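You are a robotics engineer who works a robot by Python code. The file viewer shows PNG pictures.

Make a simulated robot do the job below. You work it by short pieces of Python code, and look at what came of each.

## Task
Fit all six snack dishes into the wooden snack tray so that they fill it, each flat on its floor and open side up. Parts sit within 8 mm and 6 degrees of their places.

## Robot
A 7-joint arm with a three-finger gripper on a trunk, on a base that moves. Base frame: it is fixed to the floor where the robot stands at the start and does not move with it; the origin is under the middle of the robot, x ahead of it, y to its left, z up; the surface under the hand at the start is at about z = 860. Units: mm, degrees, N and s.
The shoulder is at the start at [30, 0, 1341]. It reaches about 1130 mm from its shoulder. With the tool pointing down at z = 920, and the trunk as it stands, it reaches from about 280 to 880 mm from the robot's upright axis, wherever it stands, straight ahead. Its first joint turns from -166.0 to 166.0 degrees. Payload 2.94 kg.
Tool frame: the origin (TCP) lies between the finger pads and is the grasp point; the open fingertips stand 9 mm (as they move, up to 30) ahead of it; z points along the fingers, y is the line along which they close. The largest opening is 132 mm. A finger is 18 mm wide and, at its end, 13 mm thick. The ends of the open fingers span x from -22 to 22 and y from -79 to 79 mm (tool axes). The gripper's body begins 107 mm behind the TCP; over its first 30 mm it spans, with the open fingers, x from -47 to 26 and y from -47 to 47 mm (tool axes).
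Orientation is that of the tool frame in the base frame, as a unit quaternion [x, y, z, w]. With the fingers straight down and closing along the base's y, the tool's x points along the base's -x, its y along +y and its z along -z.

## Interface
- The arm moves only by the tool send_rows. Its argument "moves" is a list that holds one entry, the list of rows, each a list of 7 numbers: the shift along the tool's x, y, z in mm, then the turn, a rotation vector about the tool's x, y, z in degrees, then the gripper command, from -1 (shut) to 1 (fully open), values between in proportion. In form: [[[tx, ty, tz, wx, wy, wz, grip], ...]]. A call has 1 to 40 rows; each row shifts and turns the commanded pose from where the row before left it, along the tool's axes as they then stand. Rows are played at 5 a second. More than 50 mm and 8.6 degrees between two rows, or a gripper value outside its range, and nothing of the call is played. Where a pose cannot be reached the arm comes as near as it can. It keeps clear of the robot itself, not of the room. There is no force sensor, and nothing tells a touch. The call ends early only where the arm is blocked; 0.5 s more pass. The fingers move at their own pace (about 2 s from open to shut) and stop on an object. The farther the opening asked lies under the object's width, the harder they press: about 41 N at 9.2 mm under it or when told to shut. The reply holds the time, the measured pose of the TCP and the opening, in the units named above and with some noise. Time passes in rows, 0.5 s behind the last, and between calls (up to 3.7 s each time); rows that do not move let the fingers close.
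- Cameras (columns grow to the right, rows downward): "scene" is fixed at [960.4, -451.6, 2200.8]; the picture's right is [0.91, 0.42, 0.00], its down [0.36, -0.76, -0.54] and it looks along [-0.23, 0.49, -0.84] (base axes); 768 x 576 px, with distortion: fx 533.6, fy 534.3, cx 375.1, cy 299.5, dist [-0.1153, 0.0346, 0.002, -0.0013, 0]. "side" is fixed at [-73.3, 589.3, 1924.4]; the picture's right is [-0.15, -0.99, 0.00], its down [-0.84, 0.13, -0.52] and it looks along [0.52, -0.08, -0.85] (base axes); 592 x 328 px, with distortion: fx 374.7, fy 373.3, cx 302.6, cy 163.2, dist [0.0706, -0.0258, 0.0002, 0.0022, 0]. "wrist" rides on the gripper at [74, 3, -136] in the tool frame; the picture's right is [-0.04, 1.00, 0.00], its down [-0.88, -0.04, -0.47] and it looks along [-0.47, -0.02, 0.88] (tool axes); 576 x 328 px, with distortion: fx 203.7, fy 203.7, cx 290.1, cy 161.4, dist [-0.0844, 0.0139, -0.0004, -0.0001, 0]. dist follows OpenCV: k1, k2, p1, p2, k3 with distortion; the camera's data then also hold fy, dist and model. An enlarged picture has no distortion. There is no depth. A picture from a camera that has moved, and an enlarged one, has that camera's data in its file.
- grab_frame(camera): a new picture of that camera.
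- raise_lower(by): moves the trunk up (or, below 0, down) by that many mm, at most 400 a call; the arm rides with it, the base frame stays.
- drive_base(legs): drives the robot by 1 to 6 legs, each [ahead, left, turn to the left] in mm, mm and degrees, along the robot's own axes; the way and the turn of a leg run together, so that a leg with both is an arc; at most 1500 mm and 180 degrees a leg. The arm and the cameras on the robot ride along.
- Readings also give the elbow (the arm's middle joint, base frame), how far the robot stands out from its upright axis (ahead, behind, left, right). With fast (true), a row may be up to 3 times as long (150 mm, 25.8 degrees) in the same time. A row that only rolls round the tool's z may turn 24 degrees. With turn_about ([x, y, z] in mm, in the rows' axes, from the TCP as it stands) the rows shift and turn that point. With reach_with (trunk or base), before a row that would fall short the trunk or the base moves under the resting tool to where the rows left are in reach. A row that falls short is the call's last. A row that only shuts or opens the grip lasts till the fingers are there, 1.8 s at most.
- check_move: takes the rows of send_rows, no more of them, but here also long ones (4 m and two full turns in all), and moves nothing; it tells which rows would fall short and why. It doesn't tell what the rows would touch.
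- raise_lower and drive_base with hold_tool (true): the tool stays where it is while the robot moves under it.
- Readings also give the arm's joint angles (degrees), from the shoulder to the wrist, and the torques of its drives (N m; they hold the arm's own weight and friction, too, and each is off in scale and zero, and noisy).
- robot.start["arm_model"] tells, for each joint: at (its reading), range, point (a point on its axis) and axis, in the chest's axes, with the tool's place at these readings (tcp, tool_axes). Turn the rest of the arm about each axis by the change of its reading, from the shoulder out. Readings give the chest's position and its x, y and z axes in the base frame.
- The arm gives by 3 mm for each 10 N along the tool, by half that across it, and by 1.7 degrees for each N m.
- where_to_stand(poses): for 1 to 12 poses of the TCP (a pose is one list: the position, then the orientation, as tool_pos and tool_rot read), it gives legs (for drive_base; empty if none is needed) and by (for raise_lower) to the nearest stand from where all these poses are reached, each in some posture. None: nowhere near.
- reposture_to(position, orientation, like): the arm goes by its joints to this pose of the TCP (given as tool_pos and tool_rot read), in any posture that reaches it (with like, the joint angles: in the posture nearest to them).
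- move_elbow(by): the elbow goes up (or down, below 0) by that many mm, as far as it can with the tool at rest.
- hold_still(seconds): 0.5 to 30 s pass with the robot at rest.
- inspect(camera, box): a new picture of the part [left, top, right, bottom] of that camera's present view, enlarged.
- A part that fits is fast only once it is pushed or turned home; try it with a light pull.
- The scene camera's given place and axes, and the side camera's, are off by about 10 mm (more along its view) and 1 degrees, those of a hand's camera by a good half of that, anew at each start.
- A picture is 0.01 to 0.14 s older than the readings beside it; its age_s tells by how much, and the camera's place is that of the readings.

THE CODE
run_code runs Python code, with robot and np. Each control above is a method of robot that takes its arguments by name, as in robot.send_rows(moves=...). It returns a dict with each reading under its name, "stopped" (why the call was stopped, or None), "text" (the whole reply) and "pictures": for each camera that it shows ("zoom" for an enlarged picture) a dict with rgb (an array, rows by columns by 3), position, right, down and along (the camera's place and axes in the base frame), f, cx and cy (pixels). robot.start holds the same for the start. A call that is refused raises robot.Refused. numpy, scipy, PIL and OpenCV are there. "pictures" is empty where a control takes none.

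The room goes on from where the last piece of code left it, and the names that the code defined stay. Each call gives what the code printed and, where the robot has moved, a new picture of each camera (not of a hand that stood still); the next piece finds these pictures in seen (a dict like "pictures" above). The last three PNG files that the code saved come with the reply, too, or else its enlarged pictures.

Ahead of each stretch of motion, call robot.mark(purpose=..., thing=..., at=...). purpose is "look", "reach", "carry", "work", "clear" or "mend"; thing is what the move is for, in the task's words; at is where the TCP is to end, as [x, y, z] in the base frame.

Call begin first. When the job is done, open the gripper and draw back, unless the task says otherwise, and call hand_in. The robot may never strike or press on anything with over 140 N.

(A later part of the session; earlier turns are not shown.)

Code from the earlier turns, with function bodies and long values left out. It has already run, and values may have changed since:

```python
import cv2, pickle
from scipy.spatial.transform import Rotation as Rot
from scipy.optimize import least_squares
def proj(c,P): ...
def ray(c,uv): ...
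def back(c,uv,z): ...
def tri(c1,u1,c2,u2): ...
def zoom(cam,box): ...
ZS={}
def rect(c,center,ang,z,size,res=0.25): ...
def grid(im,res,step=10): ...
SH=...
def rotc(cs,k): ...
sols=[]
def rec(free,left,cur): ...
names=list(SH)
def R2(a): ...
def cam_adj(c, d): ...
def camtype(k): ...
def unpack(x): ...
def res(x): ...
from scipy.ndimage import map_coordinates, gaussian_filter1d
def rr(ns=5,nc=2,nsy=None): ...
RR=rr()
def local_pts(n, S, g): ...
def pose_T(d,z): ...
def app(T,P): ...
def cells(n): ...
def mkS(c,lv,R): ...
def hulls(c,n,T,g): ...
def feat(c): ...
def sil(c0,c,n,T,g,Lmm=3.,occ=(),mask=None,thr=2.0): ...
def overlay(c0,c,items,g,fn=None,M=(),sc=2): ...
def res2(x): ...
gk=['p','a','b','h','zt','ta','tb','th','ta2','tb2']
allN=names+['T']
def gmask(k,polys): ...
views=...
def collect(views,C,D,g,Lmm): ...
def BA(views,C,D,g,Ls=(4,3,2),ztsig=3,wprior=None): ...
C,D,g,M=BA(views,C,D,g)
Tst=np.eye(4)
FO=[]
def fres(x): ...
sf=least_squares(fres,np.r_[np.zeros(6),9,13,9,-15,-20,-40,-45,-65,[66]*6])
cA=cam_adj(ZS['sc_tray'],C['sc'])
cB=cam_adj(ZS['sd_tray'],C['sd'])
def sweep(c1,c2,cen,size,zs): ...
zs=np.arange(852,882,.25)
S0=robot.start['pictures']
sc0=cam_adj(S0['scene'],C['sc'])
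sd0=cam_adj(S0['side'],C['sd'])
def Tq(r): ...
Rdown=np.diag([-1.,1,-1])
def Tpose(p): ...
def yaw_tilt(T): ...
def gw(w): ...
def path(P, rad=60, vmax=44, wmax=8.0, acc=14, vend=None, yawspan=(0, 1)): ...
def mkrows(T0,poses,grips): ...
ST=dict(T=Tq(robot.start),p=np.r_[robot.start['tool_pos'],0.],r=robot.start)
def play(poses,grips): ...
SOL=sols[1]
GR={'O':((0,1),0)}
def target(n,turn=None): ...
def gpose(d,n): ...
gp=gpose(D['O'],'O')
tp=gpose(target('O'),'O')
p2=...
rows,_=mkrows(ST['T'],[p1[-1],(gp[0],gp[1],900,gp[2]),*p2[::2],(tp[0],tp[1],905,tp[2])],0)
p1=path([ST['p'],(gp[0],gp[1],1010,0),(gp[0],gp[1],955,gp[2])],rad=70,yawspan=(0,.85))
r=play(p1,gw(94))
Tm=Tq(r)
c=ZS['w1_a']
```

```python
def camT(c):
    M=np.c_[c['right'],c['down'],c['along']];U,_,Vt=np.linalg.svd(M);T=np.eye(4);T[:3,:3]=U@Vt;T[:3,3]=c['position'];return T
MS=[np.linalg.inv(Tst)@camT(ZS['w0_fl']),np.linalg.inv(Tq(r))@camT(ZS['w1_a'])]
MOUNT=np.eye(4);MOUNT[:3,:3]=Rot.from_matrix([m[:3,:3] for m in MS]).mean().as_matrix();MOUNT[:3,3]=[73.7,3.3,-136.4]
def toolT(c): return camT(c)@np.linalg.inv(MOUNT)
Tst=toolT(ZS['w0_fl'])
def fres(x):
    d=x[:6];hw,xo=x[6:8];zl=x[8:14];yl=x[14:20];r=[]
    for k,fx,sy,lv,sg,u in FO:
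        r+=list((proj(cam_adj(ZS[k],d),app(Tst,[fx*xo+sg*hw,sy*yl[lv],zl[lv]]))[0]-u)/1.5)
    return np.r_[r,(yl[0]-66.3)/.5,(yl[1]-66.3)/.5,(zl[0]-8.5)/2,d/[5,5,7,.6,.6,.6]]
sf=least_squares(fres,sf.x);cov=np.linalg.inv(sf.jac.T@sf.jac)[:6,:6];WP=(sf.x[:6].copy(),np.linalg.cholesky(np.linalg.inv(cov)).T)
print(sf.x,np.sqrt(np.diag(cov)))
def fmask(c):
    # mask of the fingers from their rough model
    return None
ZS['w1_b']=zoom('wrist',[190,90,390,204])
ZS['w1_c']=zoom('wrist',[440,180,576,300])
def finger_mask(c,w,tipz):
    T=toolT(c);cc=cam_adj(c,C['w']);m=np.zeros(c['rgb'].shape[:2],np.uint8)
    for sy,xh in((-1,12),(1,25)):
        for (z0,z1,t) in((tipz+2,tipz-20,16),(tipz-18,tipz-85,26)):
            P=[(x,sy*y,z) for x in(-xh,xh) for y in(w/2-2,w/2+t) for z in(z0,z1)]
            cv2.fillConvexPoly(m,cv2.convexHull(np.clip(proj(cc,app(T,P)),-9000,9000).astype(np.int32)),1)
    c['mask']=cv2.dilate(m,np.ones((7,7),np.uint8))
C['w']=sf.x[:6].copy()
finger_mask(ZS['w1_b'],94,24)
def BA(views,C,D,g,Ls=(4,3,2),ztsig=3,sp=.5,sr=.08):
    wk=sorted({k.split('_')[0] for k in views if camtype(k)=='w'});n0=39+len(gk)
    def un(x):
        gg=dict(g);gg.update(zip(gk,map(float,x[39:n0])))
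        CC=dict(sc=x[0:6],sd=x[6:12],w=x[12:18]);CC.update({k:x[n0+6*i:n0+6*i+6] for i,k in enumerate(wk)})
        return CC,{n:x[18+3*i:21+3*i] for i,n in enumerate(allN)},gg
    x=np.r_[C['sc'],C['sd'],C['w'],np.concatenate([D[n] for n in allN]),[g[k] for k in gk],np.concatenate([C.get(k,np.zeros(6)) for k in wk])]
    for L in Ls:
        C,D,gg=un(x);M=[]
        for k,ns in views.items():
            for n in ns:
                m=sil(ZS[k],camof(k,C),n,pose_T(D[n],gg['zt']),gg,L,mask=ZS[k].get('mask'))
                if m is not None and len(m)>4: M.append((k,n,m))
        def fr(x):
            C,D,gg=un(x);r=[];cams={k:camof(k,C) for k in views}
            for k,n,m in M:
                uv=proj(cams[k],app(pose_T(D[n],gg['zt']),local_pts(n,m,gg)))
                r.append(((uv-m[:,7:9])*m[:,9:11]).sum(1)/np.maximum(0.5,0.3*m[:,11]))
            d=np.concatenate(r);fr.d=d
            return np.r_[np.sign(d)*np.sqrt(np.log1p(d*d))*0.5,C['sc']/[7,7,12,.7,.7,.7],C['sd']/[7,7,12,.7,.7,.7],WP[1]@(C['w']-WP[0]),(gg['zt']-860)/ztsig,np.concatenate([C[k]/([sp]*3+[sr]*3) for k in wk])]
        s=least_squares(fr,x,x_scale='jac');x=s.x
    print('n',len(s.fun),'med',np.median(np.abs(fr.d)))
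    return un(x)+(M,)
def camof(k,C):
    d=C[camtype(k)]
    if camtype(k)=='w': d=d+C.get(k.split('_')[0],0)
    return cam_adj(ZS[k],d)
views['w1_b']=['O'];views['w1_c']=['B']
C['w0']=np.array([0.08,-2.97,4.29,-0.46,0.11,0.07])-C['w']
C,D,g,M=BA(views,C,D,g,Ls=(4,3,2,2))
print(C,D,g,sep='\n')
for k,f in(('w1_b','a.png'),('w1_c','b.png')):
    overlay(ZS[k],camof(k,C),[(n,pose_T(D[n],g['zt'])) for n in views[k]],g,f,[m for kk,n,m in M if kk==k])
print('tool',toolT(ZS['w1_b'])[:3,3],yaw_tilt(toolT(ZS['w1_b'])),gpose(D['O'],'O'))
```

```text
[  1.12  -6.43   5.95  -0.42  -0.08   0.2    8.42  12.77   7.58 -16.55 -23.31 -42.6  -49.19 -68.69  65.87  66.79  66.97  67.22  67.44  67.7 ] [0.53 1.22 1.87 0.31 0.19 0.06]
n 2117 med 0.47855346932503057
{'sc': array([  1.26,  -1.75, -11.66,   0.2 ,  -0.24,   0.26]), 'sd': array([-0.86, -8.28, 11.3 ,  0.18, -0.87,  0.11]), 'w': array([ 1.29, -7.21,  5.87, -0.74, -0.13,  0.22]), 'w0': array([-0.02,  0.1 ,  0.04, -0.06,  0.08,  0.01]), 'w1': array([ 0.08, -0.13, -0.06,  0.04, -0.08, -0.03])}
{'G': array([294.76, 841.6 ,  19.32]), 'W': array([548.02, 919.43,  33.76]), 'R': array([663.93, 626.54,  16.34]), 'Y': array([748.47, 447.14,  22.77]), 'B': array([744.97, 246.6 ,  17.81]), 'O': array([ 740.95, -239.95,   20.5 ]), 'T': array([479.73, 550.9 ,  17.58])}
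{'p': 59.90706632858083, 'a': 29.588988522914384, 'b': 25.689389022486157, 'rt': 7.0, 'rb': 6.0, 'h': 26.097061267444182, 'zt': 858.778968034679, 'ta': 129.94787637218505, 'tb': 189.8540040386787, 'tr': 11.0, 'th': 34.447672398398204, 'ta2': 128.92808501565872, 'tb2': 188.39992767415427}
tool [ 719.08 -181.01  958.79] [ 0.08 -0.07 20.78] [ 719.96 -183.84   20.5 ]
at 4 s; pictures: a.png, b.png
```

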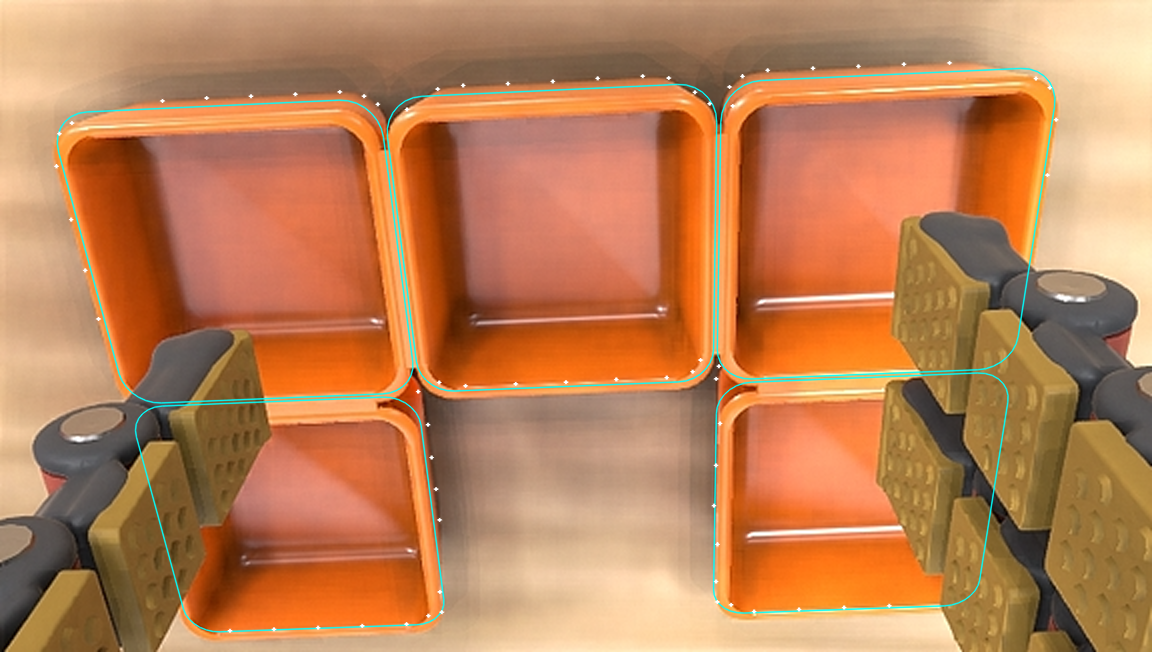

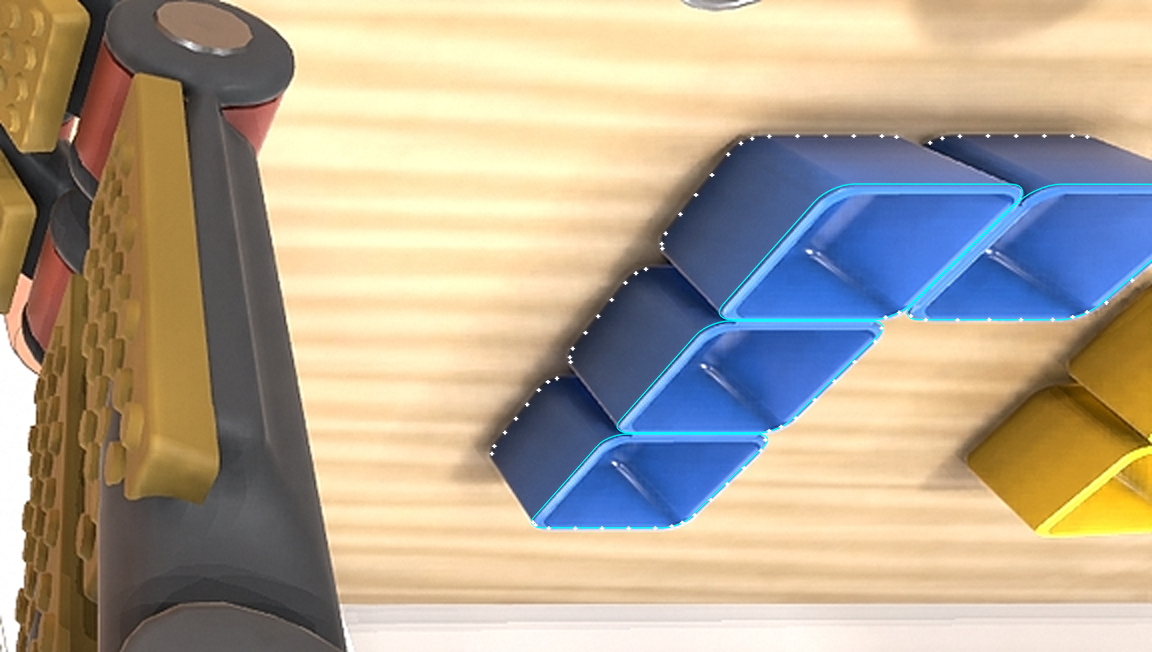

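```python
g['ai']=26.4;g['ri']=4.6;g['hi']=26.;gk=['p','a','b','h','zt','ta','tb','th','ta2','tb2','ai','hi']
def local_pts(n,S,g):
    lv=S[:,2].astype(int)
    if n=='T':
        ax=np.array([g['ta2'],g['ta'],g.get('tia',121.5)])[lv];ay=np.array([g['tb2'],g['tb'],g.get('tib',181.5)])[lv];r=np.array([g['tr'],g['tr'],4])[lv];z=np.array([2.,g['th']-2,g['th']-2])[lv]
        return np.c_[S[:,3]*(ax-r)+S[:,5]*r,S[:,4]*(ay-r)+S[:,6]*r,z]
    a=np.array([g['b'],g['a'],g['ai']])[lv];r=np.array([g['rb'],g['rt'],g['ri']])[lv];z=np.array([1.,g['h']-.7,g['hi']])[lv]
    return np.c_[S[:,0]*g['p']+S[:,3]*(a-r)+S[:,5]*r,S[:,1]*g['p']+S[:,4]*(a-r)+S[:,6]*r,z]
SCORE={'O':((1,0,-1),.17,.36),'Y':((.5,.5,-1),.13,.36),'R':((1,-1,0),.14,.4),'G':((-1,1,0),-.03,.18),'B':((-1,0,1),-.08,.2),'W':((-1,0,1),-.12,-.02)}
def score(c,n):
    key='s'+n
    if key not in c:
        im=cv2.GaussianBlur(c['rgb'].astype(np.float32),(0,0),0.6)
        if n=='L': c[key]=np.log(im.sum(2)+30)
        elif n=='T': c[key]=-im.sum(2)/250
        else:
            w,lo,hi=SCORE[n];c[key]=np.clip(((im/(im.sum(2,keepdims=True)+10))@np.array(w,np.float32)-lo)/(hi-lo),0,1)
    return c[key]
def sil(c0,c,n,T,g,Lmm=3.,occ=(),mask=None,levels=(0,1,2)):
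    R=rr(30,2,45) if n=='T' else RR
    S=np.concatenate([mkS(ce,lv,R) for ce in cells(n) for lv in levels if not(n=='T' and lv==2)])
    if n!='T':
        cs=set(SH[n]);keep=[s[2]==2 or not((round(s[0]+s[5]),round(s[1]+s[6])) in cs and abs(s[5]*s[6])<1e-6) for s in S];S=S[keep]
    P=app(T,local_pts(n,S,g));dep=(P-c['position'])@c['along'];ok=(dep>30)&(dep>0.4*np.linalg.norm(P-c['position'],axis=1))
    S,P,dep=S[ok],P[ok],dep[ok]
    if len(S)==0: return None
    tg=np.c_[-S[:,6],S[:,5],0*S[:,0]]@T[:3,:3].T;nr=np.c_[S[:,5],S[:,6],0*S[:,0]]@T[:3,:3].T
    uv=proj(c,P);t=proj(c,P+tg*.1)-uv;t/=np.linalg.norm(t,axis=1)[:,None];N=np.c_[t[:,1],-t[:,0]]
    sn=((proj(c,P+nr*.1)-uv)*N).sum(1)*10;N*=np.sign(sn)[:,None]
    H=hulls(c,n,T,g);h,w=c0['rgb'].shape[:2];out=[]
    for i in range(len(S)):
        pm=c['f']/dep[i];L=max(2.5,Lmm*pm);inner=S[i,2]==2
        if inner:
            if abs(sn[i])<1.2: continue
            L=max(2.,Lmm*abs(sn[i]))
        if not(L+2<uv[i,0]<w-L-3 and L+2<uv[i,1]<h-L-3): continue
        if mask is not None and mask[int(uv[i,1]),int(uv[i,0])]: continue
        if any(cv2.pointPolygonTest(hh,tuple(map(float,uv[i]+N[i]*k)),False)>0 for hh in (list(occ) if inner else H+list(occ)) for k in (0.25*pm+.1,L)): continue
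        F=score(c0,'L' if inner else n)
        ts=np.arange(-L-1,L+1.01,.25);q=uv[i]+ts[:,None]*N[i];tt=np.array([-N[i,1],N[i,0]])
        pr=np.mean([map_coordinates(F,[q[:,1]+o*tt[1],q[:,0]+o*tt[0]],order=1) for o in(-2,-1,0,1,2)],0)
        gr=np.gradient(gaussian_filter1d(pr,2))*4*(1 if inner else -1)
        j=np.argmax(gr[3:-3])+3
        if j in(3,len(ts)-4) or gr[j]<(0.025 if inner else 0.08): continue
        dj=0.5*(gr[j-1]-gr[j+1])/(gr[j-1]-2*gr[j]+gr[j+1]-1e-9)
        out.append(np.r_[S[i],uv[i]+(ts[j]+dj*.25)*N[i],N[i],pm])
    return np.array(out) if out else None
D['O'][:2]+=R2(20.5)@[2,0];views['w1_c']=['B','Y']
C,D,g,M=BA(views,C,D,g,Ls=(4,3,2,1.5))
print(C,D,g,sep='\n')
for k,f in(('w1_b','a.png'),('sc_or','b.png')):
    overlay(ZS[k],camof(k,C),[(n,pose_T(D[n],g['zt'])) for n in views[k]],g,f,[m for kk,n,m in M if kk==k])
print('tool',toolT(ZS['w1_b'])[:3,3],yaw_tilt(toolT(ZS['w1_b'])),gpose(D['O'],'O'))
```

```text
n 3173 med 0.4669424991789175
{'sc': array([ 2.05,  1.15, -8.42,  0.32, -0.26,  0.19]), 'sd': array([  1.6 , -12.19,  11.4 ,   0.03,  -0.95,  -0.01]), 'w': array([ 0.91, -7.59,  6.55, -0.79,  0.01,  0.22]), 'w0': array([-0.33, -0.12, -0.19, -0.04,  0.05,  0.04]), 'w1': array([ 0.28,  0.14,  0.24,  0.01, -0.01,  0.03])}
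{'G': array([294.49, 840.35,  19.37]), 'W': array([547.09, 918.39,  33.82]), 'R': array([663.56, 625.74,  16.44]), 'Y': array([748.46, 446.45,  22.93]), 'B': array([744.88, 246.58,  17.86]), 'O': array([ 741.71, -238.78,   20.57]), 'T': array([479.76, 550.22,  17.65])}
{'p': 59.78607659018979, 'a': 29.563412624150434, 'b': 25.47364021539167, 'rt': 7.0, 'rb': 6.0, 'h': 26.475186207485073, 'zt': 860.138516148002, 'ta': 129.7889738289233, 'tb': 190.15879022669384, 'tr': 11.0, 'th': 34.08507152948215, 'ta2': 129.1714515094375, 'tb2': 188.46088647345027, 'ai': 26.4819500073402, 'ri': 4.6, 'hi': 26.789453324443613}
tool [ 719.08 -181.01  958.79] [ 0.08 -0.07 20.78] [ 720.7  -182.8    20.57]
at 4 s; pictures: a.png, b.png
```

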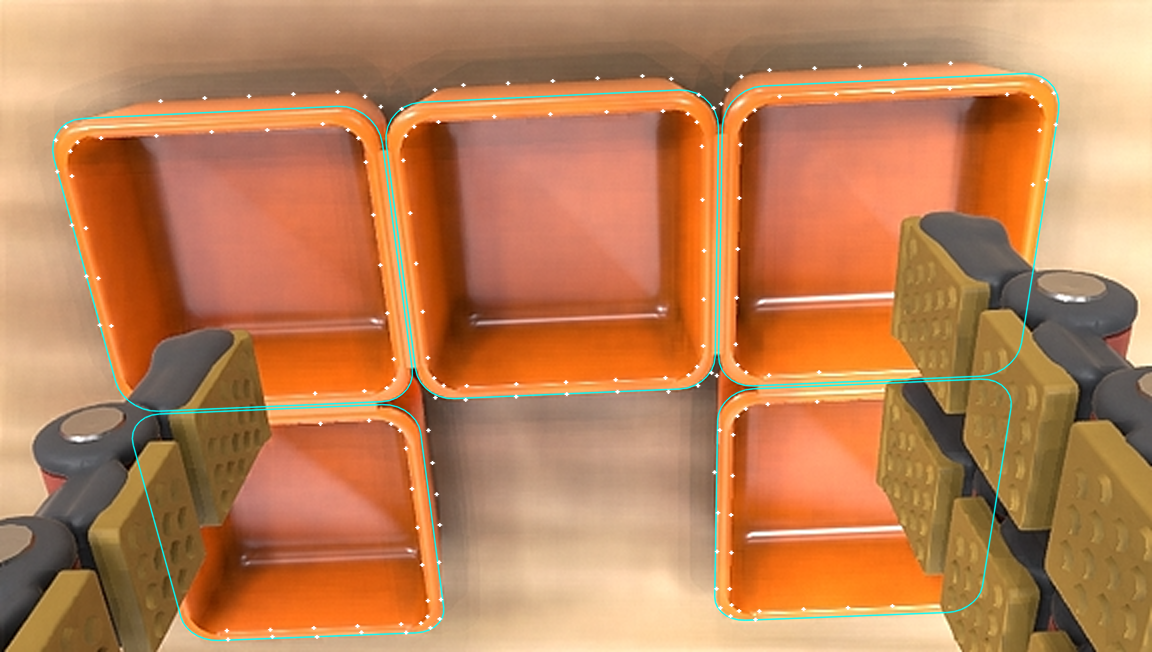

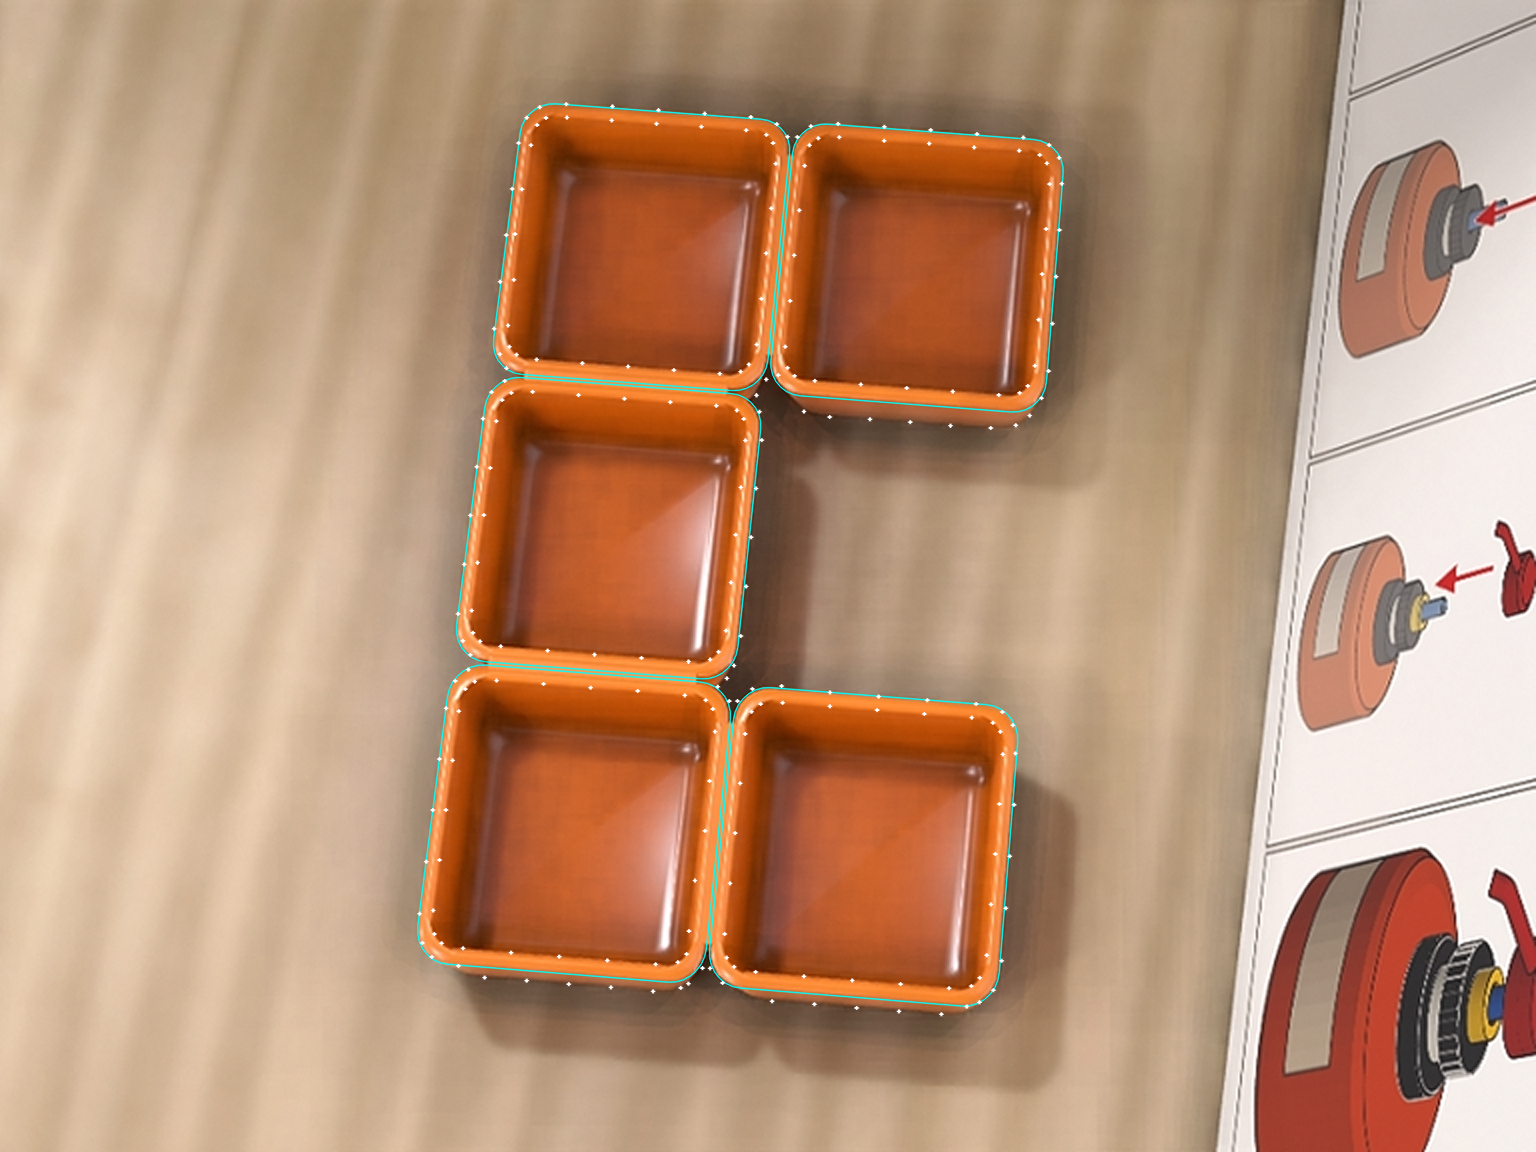

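```python
def tipcheck(k,w,L,Rr,sc=2):
    c=cam_adj(ZS[k],C['w']);Ti=np.linalg.inv(toolT(ZS[k]));o=app(Ti,c['position'])[0]
    for sy,us in((-1,L),(1,Rr)):
        for u in us:
            d=Ti[:3,:3]@ray(c,(np.array(u)+.5)/sc-.5)[0];print(o+d*(sy*w/2-o[1])/d[1])
tipcheck('w1_b',94,[(249,333),(270,437)],[(903,218),(892,338),(887,384),(877,480)])
```

```text
[  8.43 -47.    24.07]
[ -9.1  -47.    23.69]
[21.91 47.   22.63]
[ 3.65 47.   22.44]
[-4.12 47.   22.77]
[-21.48  47.    23.28]
at 4 s; pictures: none, as the robot has not moved
```

```python
def rebase(c=None):
    c=c or robot.grab_frame(camera='wrist')['pictures']['wrist']
    T=toolT(c);y=yaw_tilt(T)[2];y+=360*round((ST['p'][3]-y)/360)
    ST['T']=T;ST['p']=np.r_[T[:3,3],y];print('now',ST['p'],yaw_tilt(T)[:2])
rebase(ZS['w1_b'])
gp=gpose(D['O'],'O')
robot.mark(purpose='reach',thing='orange snack dish',at=[gp[0],gp[1],898])
P=path([ST['p'],(gp[0],gp[1],935,gp[2]),(gp[0],gp[1],898,gp[2])],rad=10,vmax=20,acc=8,vend=5,yawspan=(0,.5))
r=play(np.r_[P,P[-1:]],[gw(94)]*len(P)+[gw(58)])
ZS['w2_a']=zoom('wrist',[150,90,430,270])
print(toolT(ZS['w2_a'])[:3,3],yaw_tilt(toolT(ZS['w2_a'])))
overlay(ZS['w2_a'],camof('w2_a',C),[('O',pose_T(D['O'],g['zt']))],g,'a.png')
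```

```text
now [ 719.08 -181.01  958.79   20.78] [ 0.08 -0.07]
rows 7 t 6.3 stopped None cmd [ 720.7  -182.8   898.     20.57] meas [ 720.5 -183.9  896.8] [ 0.11 -0.02 20.15] w 70.9 j [15.1, 56.0, 24.5, 59.8, 0.3, 39.4, -35.5] tq [0.07, -30.97, -20.24, -7.94, -0.24, -0.02, 0.13]
[ 720.63 -182.75  897.86] [ 0.17  0.03 20.39]
at 6 s; pictures: scene, wrist, side, a.png
```

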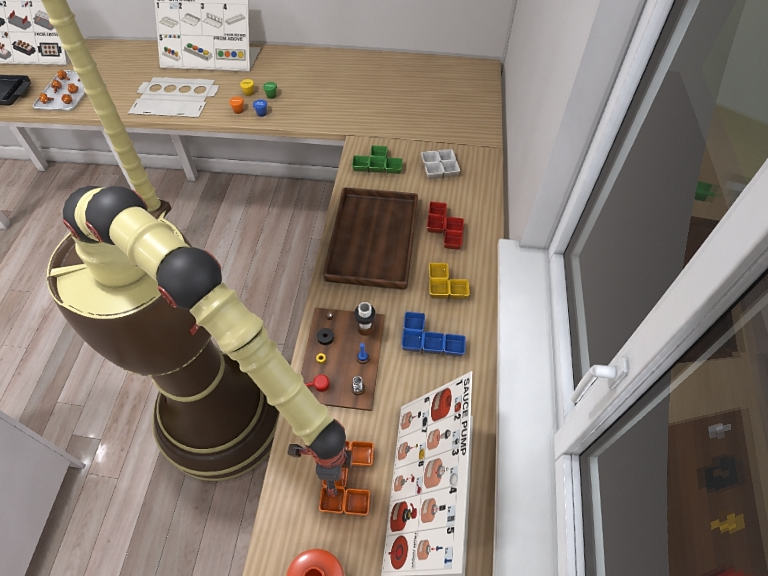

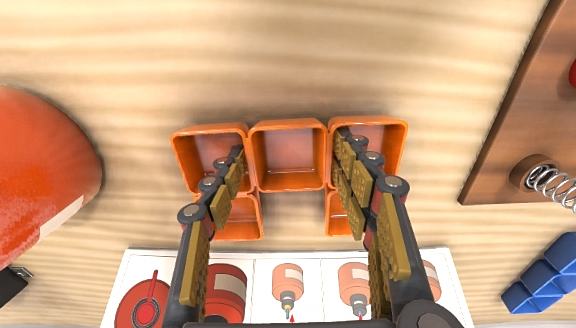

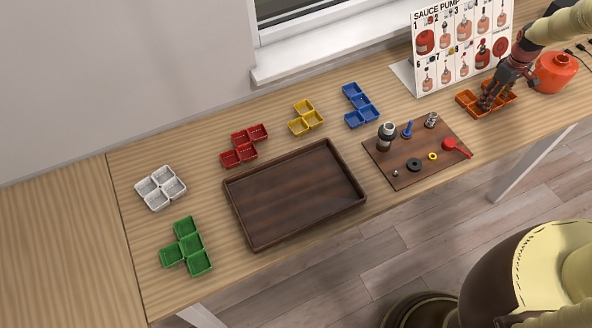

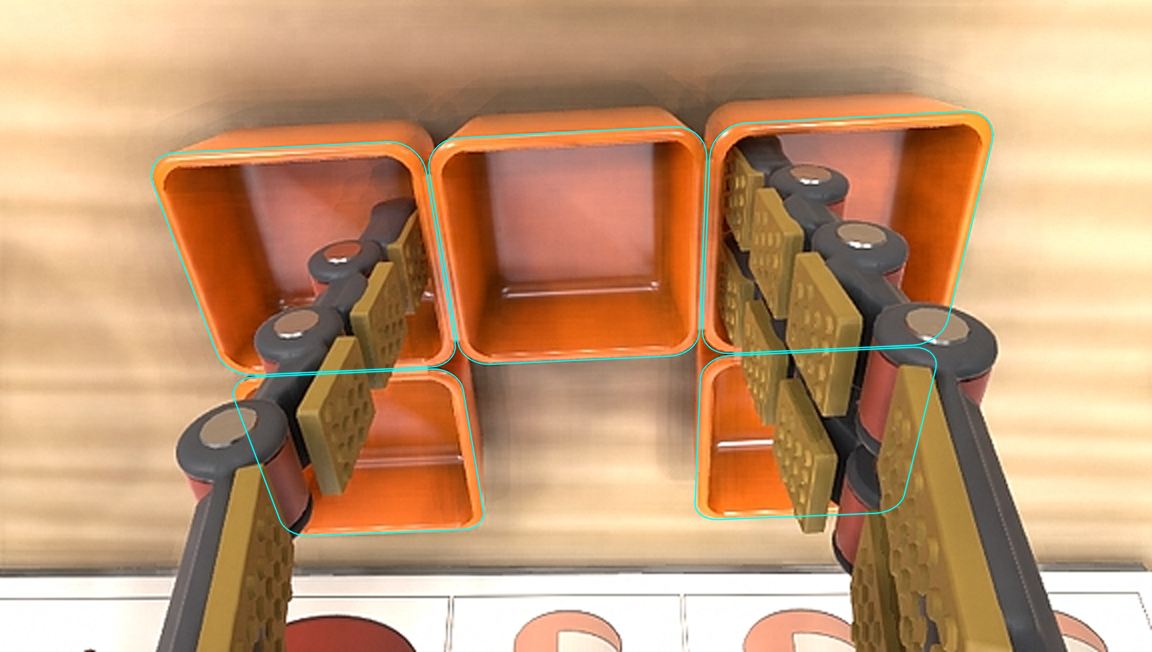

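```python
tp=gpose(target('O'),'O')
robot.mark(purpose='carry',thing='orange snack dish',at=[tp[0],tp[1],906])
p0=ST['p']
P=path([p0,(p0[0],p0[1],1055,0),(tp[0]+2,tp[1]-10,1055,0),(tp[0],tp[1],945,tp[2])],rad=[75,75],yawspan=(.09,.9))
print(len(P),P[[2,4,6,8,-10,-8,-6,-4]])
r=play(P,gw(58))
ZS['w3_a']=zoom('wrist',[150,90,430,270])
ZS['w3_b']=zoom('wrist',[0,20,576,328])
ZS['sc3_t']=zoom('scene',[305,180,440,295])
print(toolT(ZS['w3_a'])[:3,3],yaw_tilt(toolT(ZS['w3_a'])))
H=np.linalg.inv(toolT(ZS['w2_a']))@pose_T(D['O'],g['zt'])
for k,f in(('w3_a','a.png'),('w3_b','b.png'),('sc3_t','c.png')):
    overlay(ZS[k],camof(k,C),[('O',toolT(ZS['w3_a'])@H),('T',pose_T(D['T'],g['zt']))],g,f)
```

```text
30 [[ 720.7  -182.8   964.54   20.57]
 [ 714.8  -151.75 1038.41   32.08]
 [ 702.    -84.35 1054.75   47.64]
 [ 690.82  -25.54 1055.     63.21]
 [ 632.27  282.68 1055.    156.61]
 [ 620.94  342.27 1055.    172.18]
 [ 607.3   414.09 1054.81  187.74]
 [ 594.74  479.96 1010.07  197.65]]
rows 30 t 13.3 stopped None cmd [592.4  491.95 945.   197.65] meas [596.  489.7 941.3] [  -0.13   -0.1  -162.64] w 70.9 j [-40.8, 56.3, 21.8, 55.6, 0.3, 46.1, -156.7] tq [1.05, -33.29, -21.77, -9.08, -0.07, -0.2, 0.11]
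[596.8  490.83 943.37] [  -0.19   -0.12 -162.5 ]
at 13 s; pictures: scene, wrist, side, a.png, b.png, c.png
```

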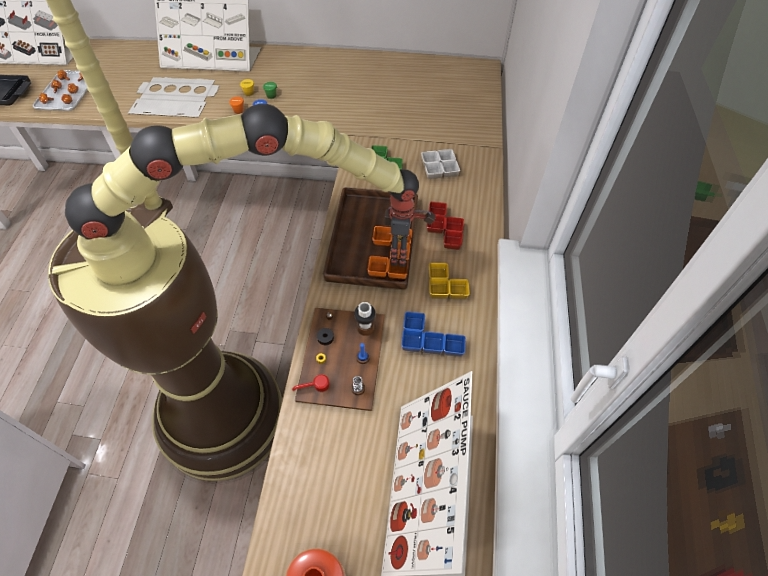

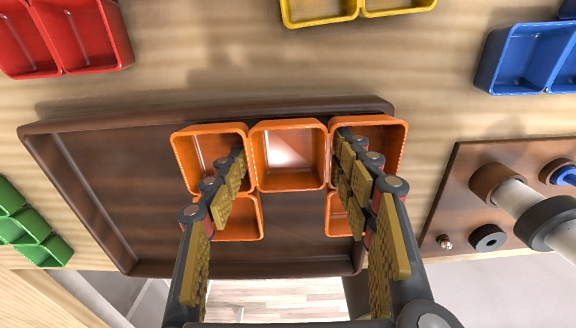

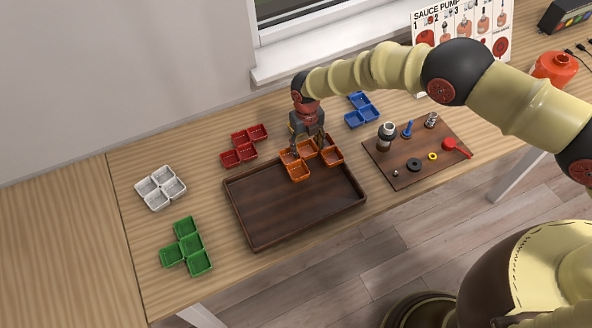

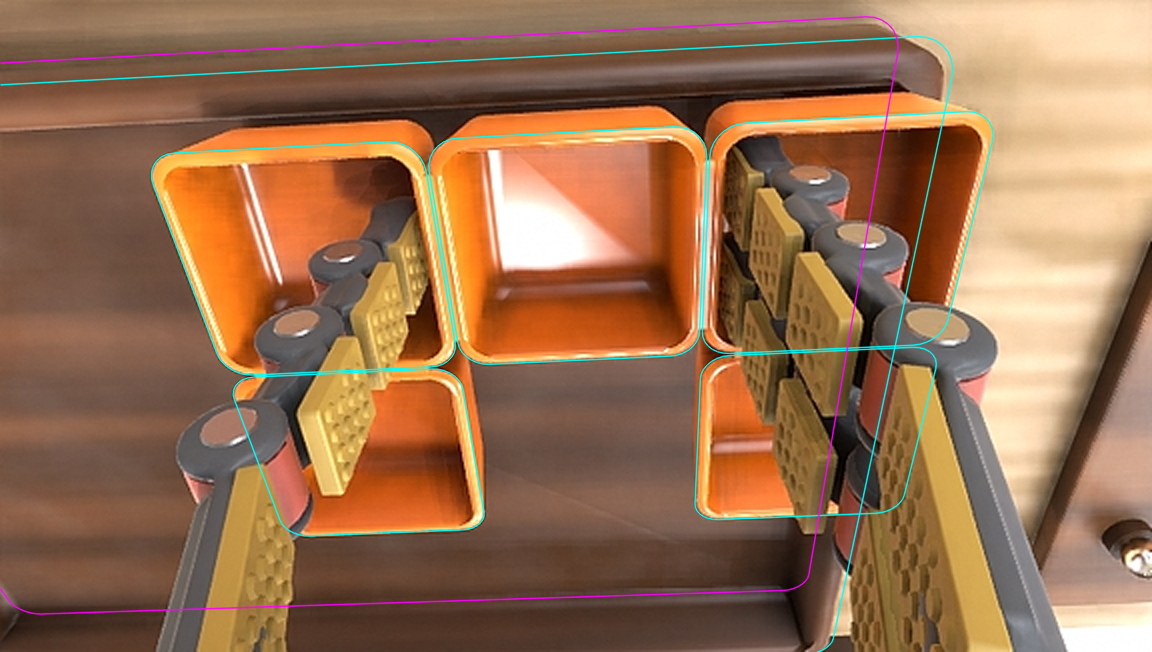

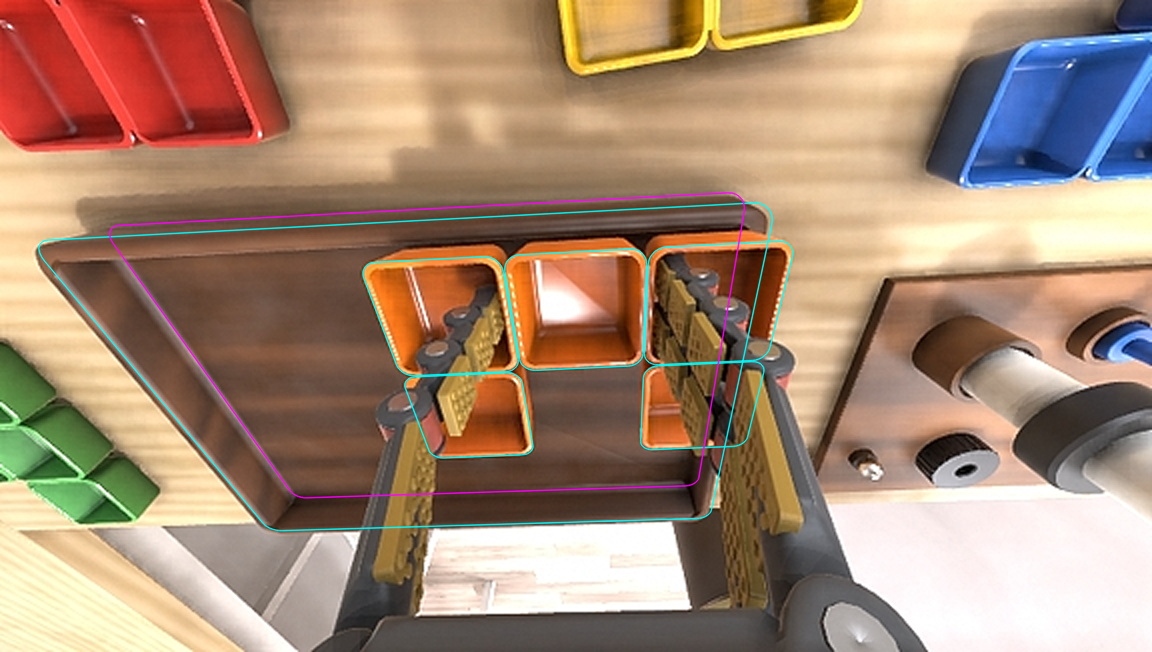

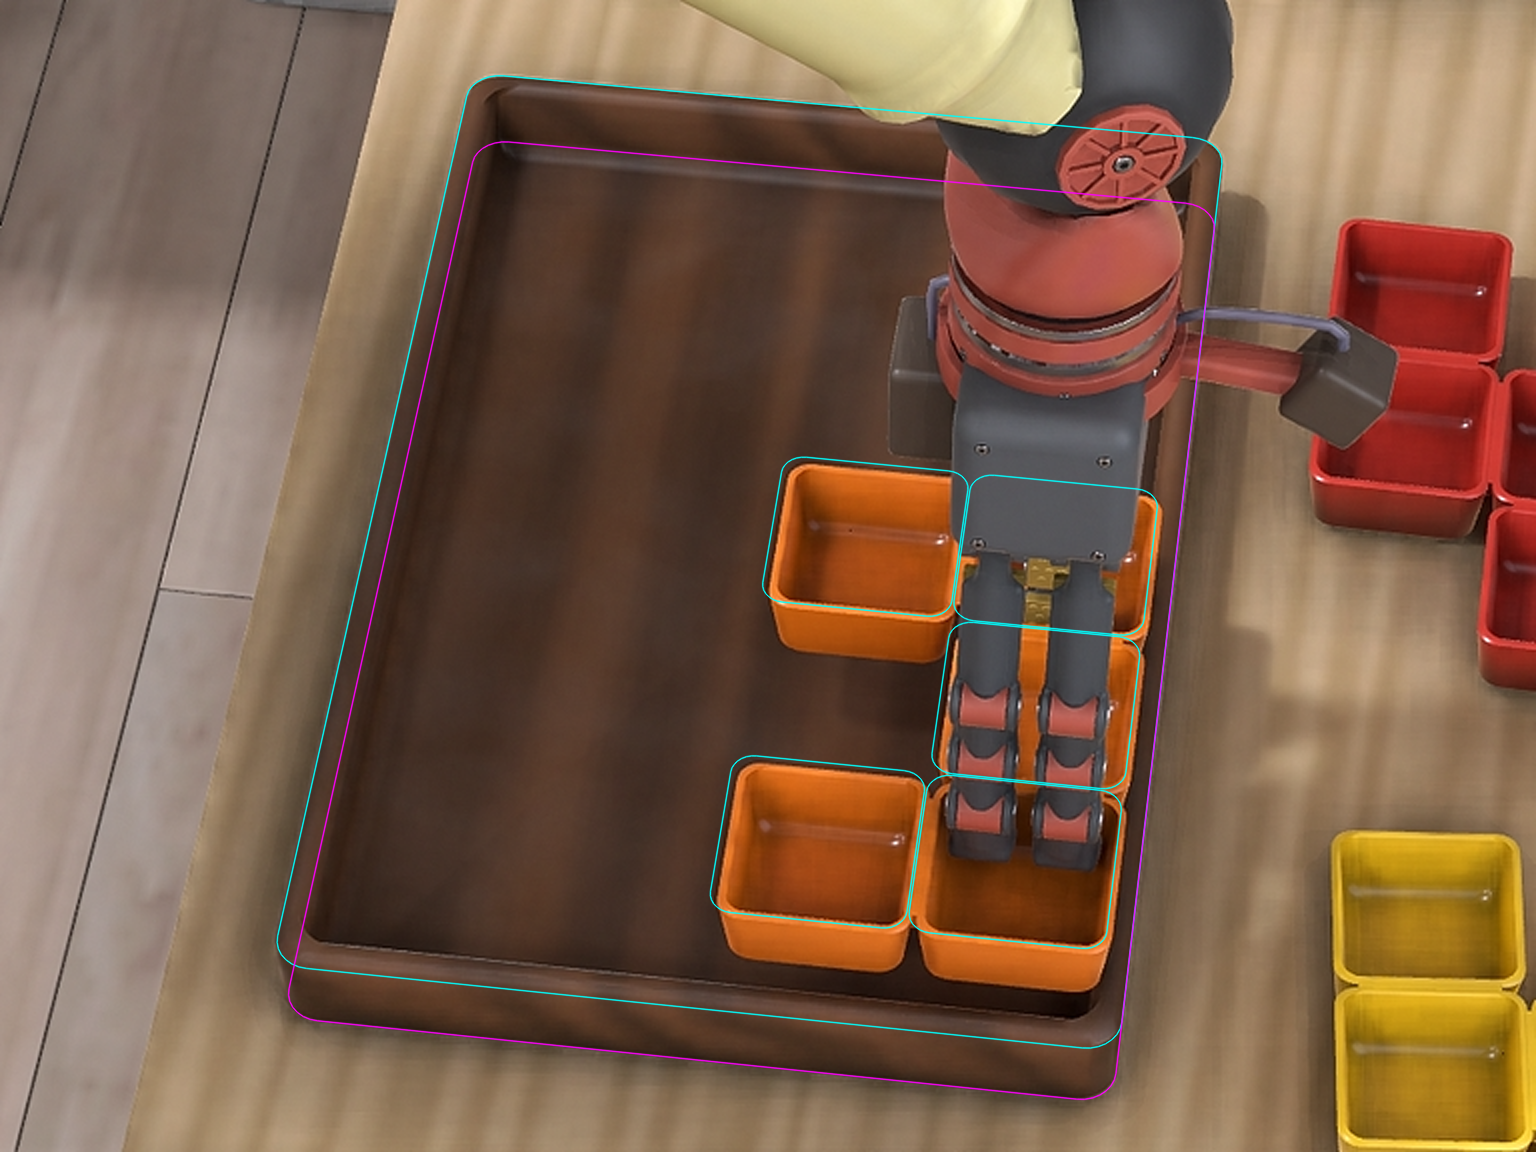

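```python
ZS['w3_c']=zoom('wrist',[0,0,230,140]);ZS['w3_d']=zoom('wrist',[260,0,576,140]);ZS['w3_e']=zoom('wrist',[0,100,200,290]);ZS['w3_f']=zoom('wrist',[310,80,440,160])
ZS['sd3_t']=zoom('side',[260,125,380,200]);ZS['sc3_o']=zoom('scene',[330,205,440,295])
def T6(d):
    T=np.eye(4);T[:3,:3]=Rot.from_euler('xyz',[d[4],d[5],d[2]],degrees=True).as_matrix();T[:3,3]=d[0],d[1],d[3];return T
def d6(T):
    e=Rot.from_matrix(T[:3,:3]).as_euler('xyz',degrees=True);return np.r_[T[:2,3],e[2],T[2,3],e[:2]]
def objT(n,D,g):
    d=D[n]
    if len(d)==6: return T6(d)
    return pose_T(d,g['zt']+(FLOOR if n.endswith('t') else 0))
FLOOR=7.6
def hand_mask(k,Tt,w,tipz=29):
    c=ZS[k];cc=camof(k,C);m=np.zeros(c['rgb'].shape[:2],np.uint8);B=[]
    for sy,xh in((-1,11),(1,24)):
        for (z0,z1,t) in((tipz+1,tipz-20,15),(tipz-18,tipz-88,24)):
            B.append([(x,sy*y,z) for x in(-xh,xh) for y in(w/2-1,w/2+t) for z in(z0,z1)])
        B.append([(x,sy*y,z) for x in(-xh,xh) for y,z in((w/2-1,tipz-80),(w/2+24,tipz-80),(18,-110),(45,-110))])
    if camtype(k)!='w':
        B+=[[(x,y,z) for x in(-62,45) for y in(-55,55) for z in(-105,-330)],[(x,y,z) for x in(40,105) for y in(-25,25) for z in(-125,-190)]]
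    for P in B: cv2.fillConvexPoly(m,cv2.convexHull(np.clip(proj(cc,app(Tt,P)),-9000,9000).astype(np.int32)),1)
    c['mask']=cv2.dilate(m,np.ones((7,7),np.uint8))
def gather(views,C,D,g,L):
    M=[]
    for k,ns in views.items():
        c=camof(k,C)
        for n in ns:
            occ=[h for m_ in ns if m_!=n and len(D[m_])==6 for h in hulls(c,m_[0],objT(m_,D,g),g)]
            m=sil(ZS[k],c,n[0],objT(n,D,g),g,L,occ=occ,mask=ZS[k].get('mask'),levels=(2,) if n.endswith('t') else (0,1,2))
            if m is not None and len(m)>4: M.append((k,n,m))
    return M
def mres(M,cams,D,g):
    return np.concatenate([((proj(cams[k],app(objT(n,D,g),local_pts(n[0],m,g)))-m[:,7:9])*m[:,9:11]).sum(1)/np.maximum(0.5,0.3*m[:,11]) for k,n,m in M])
def BA(views,C,D,g,Ls=(4,3,2),sp=.5,sr=.08):
    wk=sorted({k.split('_')[0] for k in views if camtype(k)=='w'});ck=['sc','sd','w']+wk;ok=sorted({n for v in views.values() for n in v})
    def un(x):
        CC=dict(C);DD=dict(D);gg=dict(g);i=0
        for k in ck: CC[k]=x[i:i+6];i+=6
        for n in ok: DD[n]=x[i:i+len(D[n])];i+=len(D[n])
        gg.update(zip(gk,map(float,x[i:])));return CC,DD,gg
    x=np.concatenate([C.get(k,np.zeros(6)) for k in ck]+[D[n] for n in ok]+[[g[k] for k in gk]])
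    for L in Ls:
        M=gather(views,*un(x),L)
        def fr(x):
            C,D,gg=un(x);d=mres(M,{k:camof(k,C) for k in views},D,gg);fr.d=d
            return np.r_[np.sign(d)*np.sqrt(np.log1p(d*d))*0.5,C['sc']/[7,7,12,.7,.7,.7],C['sd']/[7,7,12,.7,.7,.7],WP[1]@(C['w']-WP[0]),(gg['zt']-860)/3,np.concatenate([C[k]/([sp]*3+[sr]*3) for k in wk])]
        s=least_squares(fr,x,x_scale='jac',max_nfev=25);x=s.x
    print('n',len(s.fun),'med',np.median(np.abs(fr.d)))
    return un(x)+(M,)
T3=toolT(ZS['w3_a']);D['Oh']=d6(T3@H)
for k in('w3_a','w3_c','w3_d','w3_e','w3_f','sd3_t','sc3_o'): hand_mask(k,T3,71)
hand_mask('w2_a',toolT(ZS['w2_a']),71)
views.update(w2_a=['O'],w3_a=['Oh','T'],w3_c=['R','T','Oh'],w3_d=['Y','B','T','Oh'],w3_e=['G','T','Oh'],w3_f=['T','Oh'],sd3_t=['Oh'],sc3_o=['Oh'])
import time;t0=time.time()
C,D,g,M=BA(views,C,D,g,Ls=(5,3,2,1.5));print(time.time()-t0)
print(C,D,g,sep='\n')
def show(k,f,ns=None,M=()): overlay(ZS[k],camof(k,C),[(n[0],objT(n,D,g)) for n in (ns or views[k])],g,f,[m for kk,n,m in M if kk==k])
show('w3_f','a.png',M=M);show('w3_e','b.png',M=M);show('sc3_o','c.png',['Oh','T'],M=M)
print(d6(T3@H))
```

```text
n 4156 med 0.5953188813458885
94.81976532936096
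{'sc': array([  3.31,   0.74, -10.25,   0.33,  -0.33,   0.15]), 'sd': array([  0.65, -11.3 ,   8.97,   0.01,  -0.95,  -0.06]), 'w': array([ 0.82, -7.73,  6.51, -0.76,  0.05,  0.2 ]), 'w0': array([-0.34, -0.18, -0.75, -0.03,  0.07,  0.01]), 'w1': array([ 0.4 ,  0.15,  0.06, -0.  ,  0.  ,  0.  ]), 'w2': array([ 0.12,  0.27, -0.05, -0.05,  0.  ,  0.03]), 'w3': array([ 0.34, -0.54,  0.64,  0.08,  0.01, -0.  ])}
{'G': array([292.33, 841.74,  19.44]), 'W': array([545.21, 920.27,  33.84]), 'R': array([662.32, 627.05,  16.56]), 'Y': array([747.51, 447.65,  23.02]), 'B': array([744.17, 247.49,  17.9 ]), 'O': array([ 741.6 , -238.74,   20.64]), 'T': array([478.23, 551.3 ,  17.72]), 'Oh': array([ 579.26,  547.97, -162.13,  905.97,   -0.29,    0.02])}
{'p': 59.87033704573583, 'a': 29.643871458876745, 'b': 26.51019006242524, 'rt': 7.0, 'rb': 6.0, 'h': 25.35216100777438, 'zt': 861.0319360029403, 'ta': 129.9734313334422, 'tb': 190.19382708752926, 'tr': 11.0, 'th': 33.431139939609196, 'ta2': 129.40099817321448, 'tb2': 189.59060116463598, 'ai': 26.516357880770496, 'ri': 4.6, 'hi': 25.63404680414514}
[ 578.41  548.04 -162.32  906.03   -0.36   -0.15]
at 13 s; pictures: a.png, b.png, c.png
```

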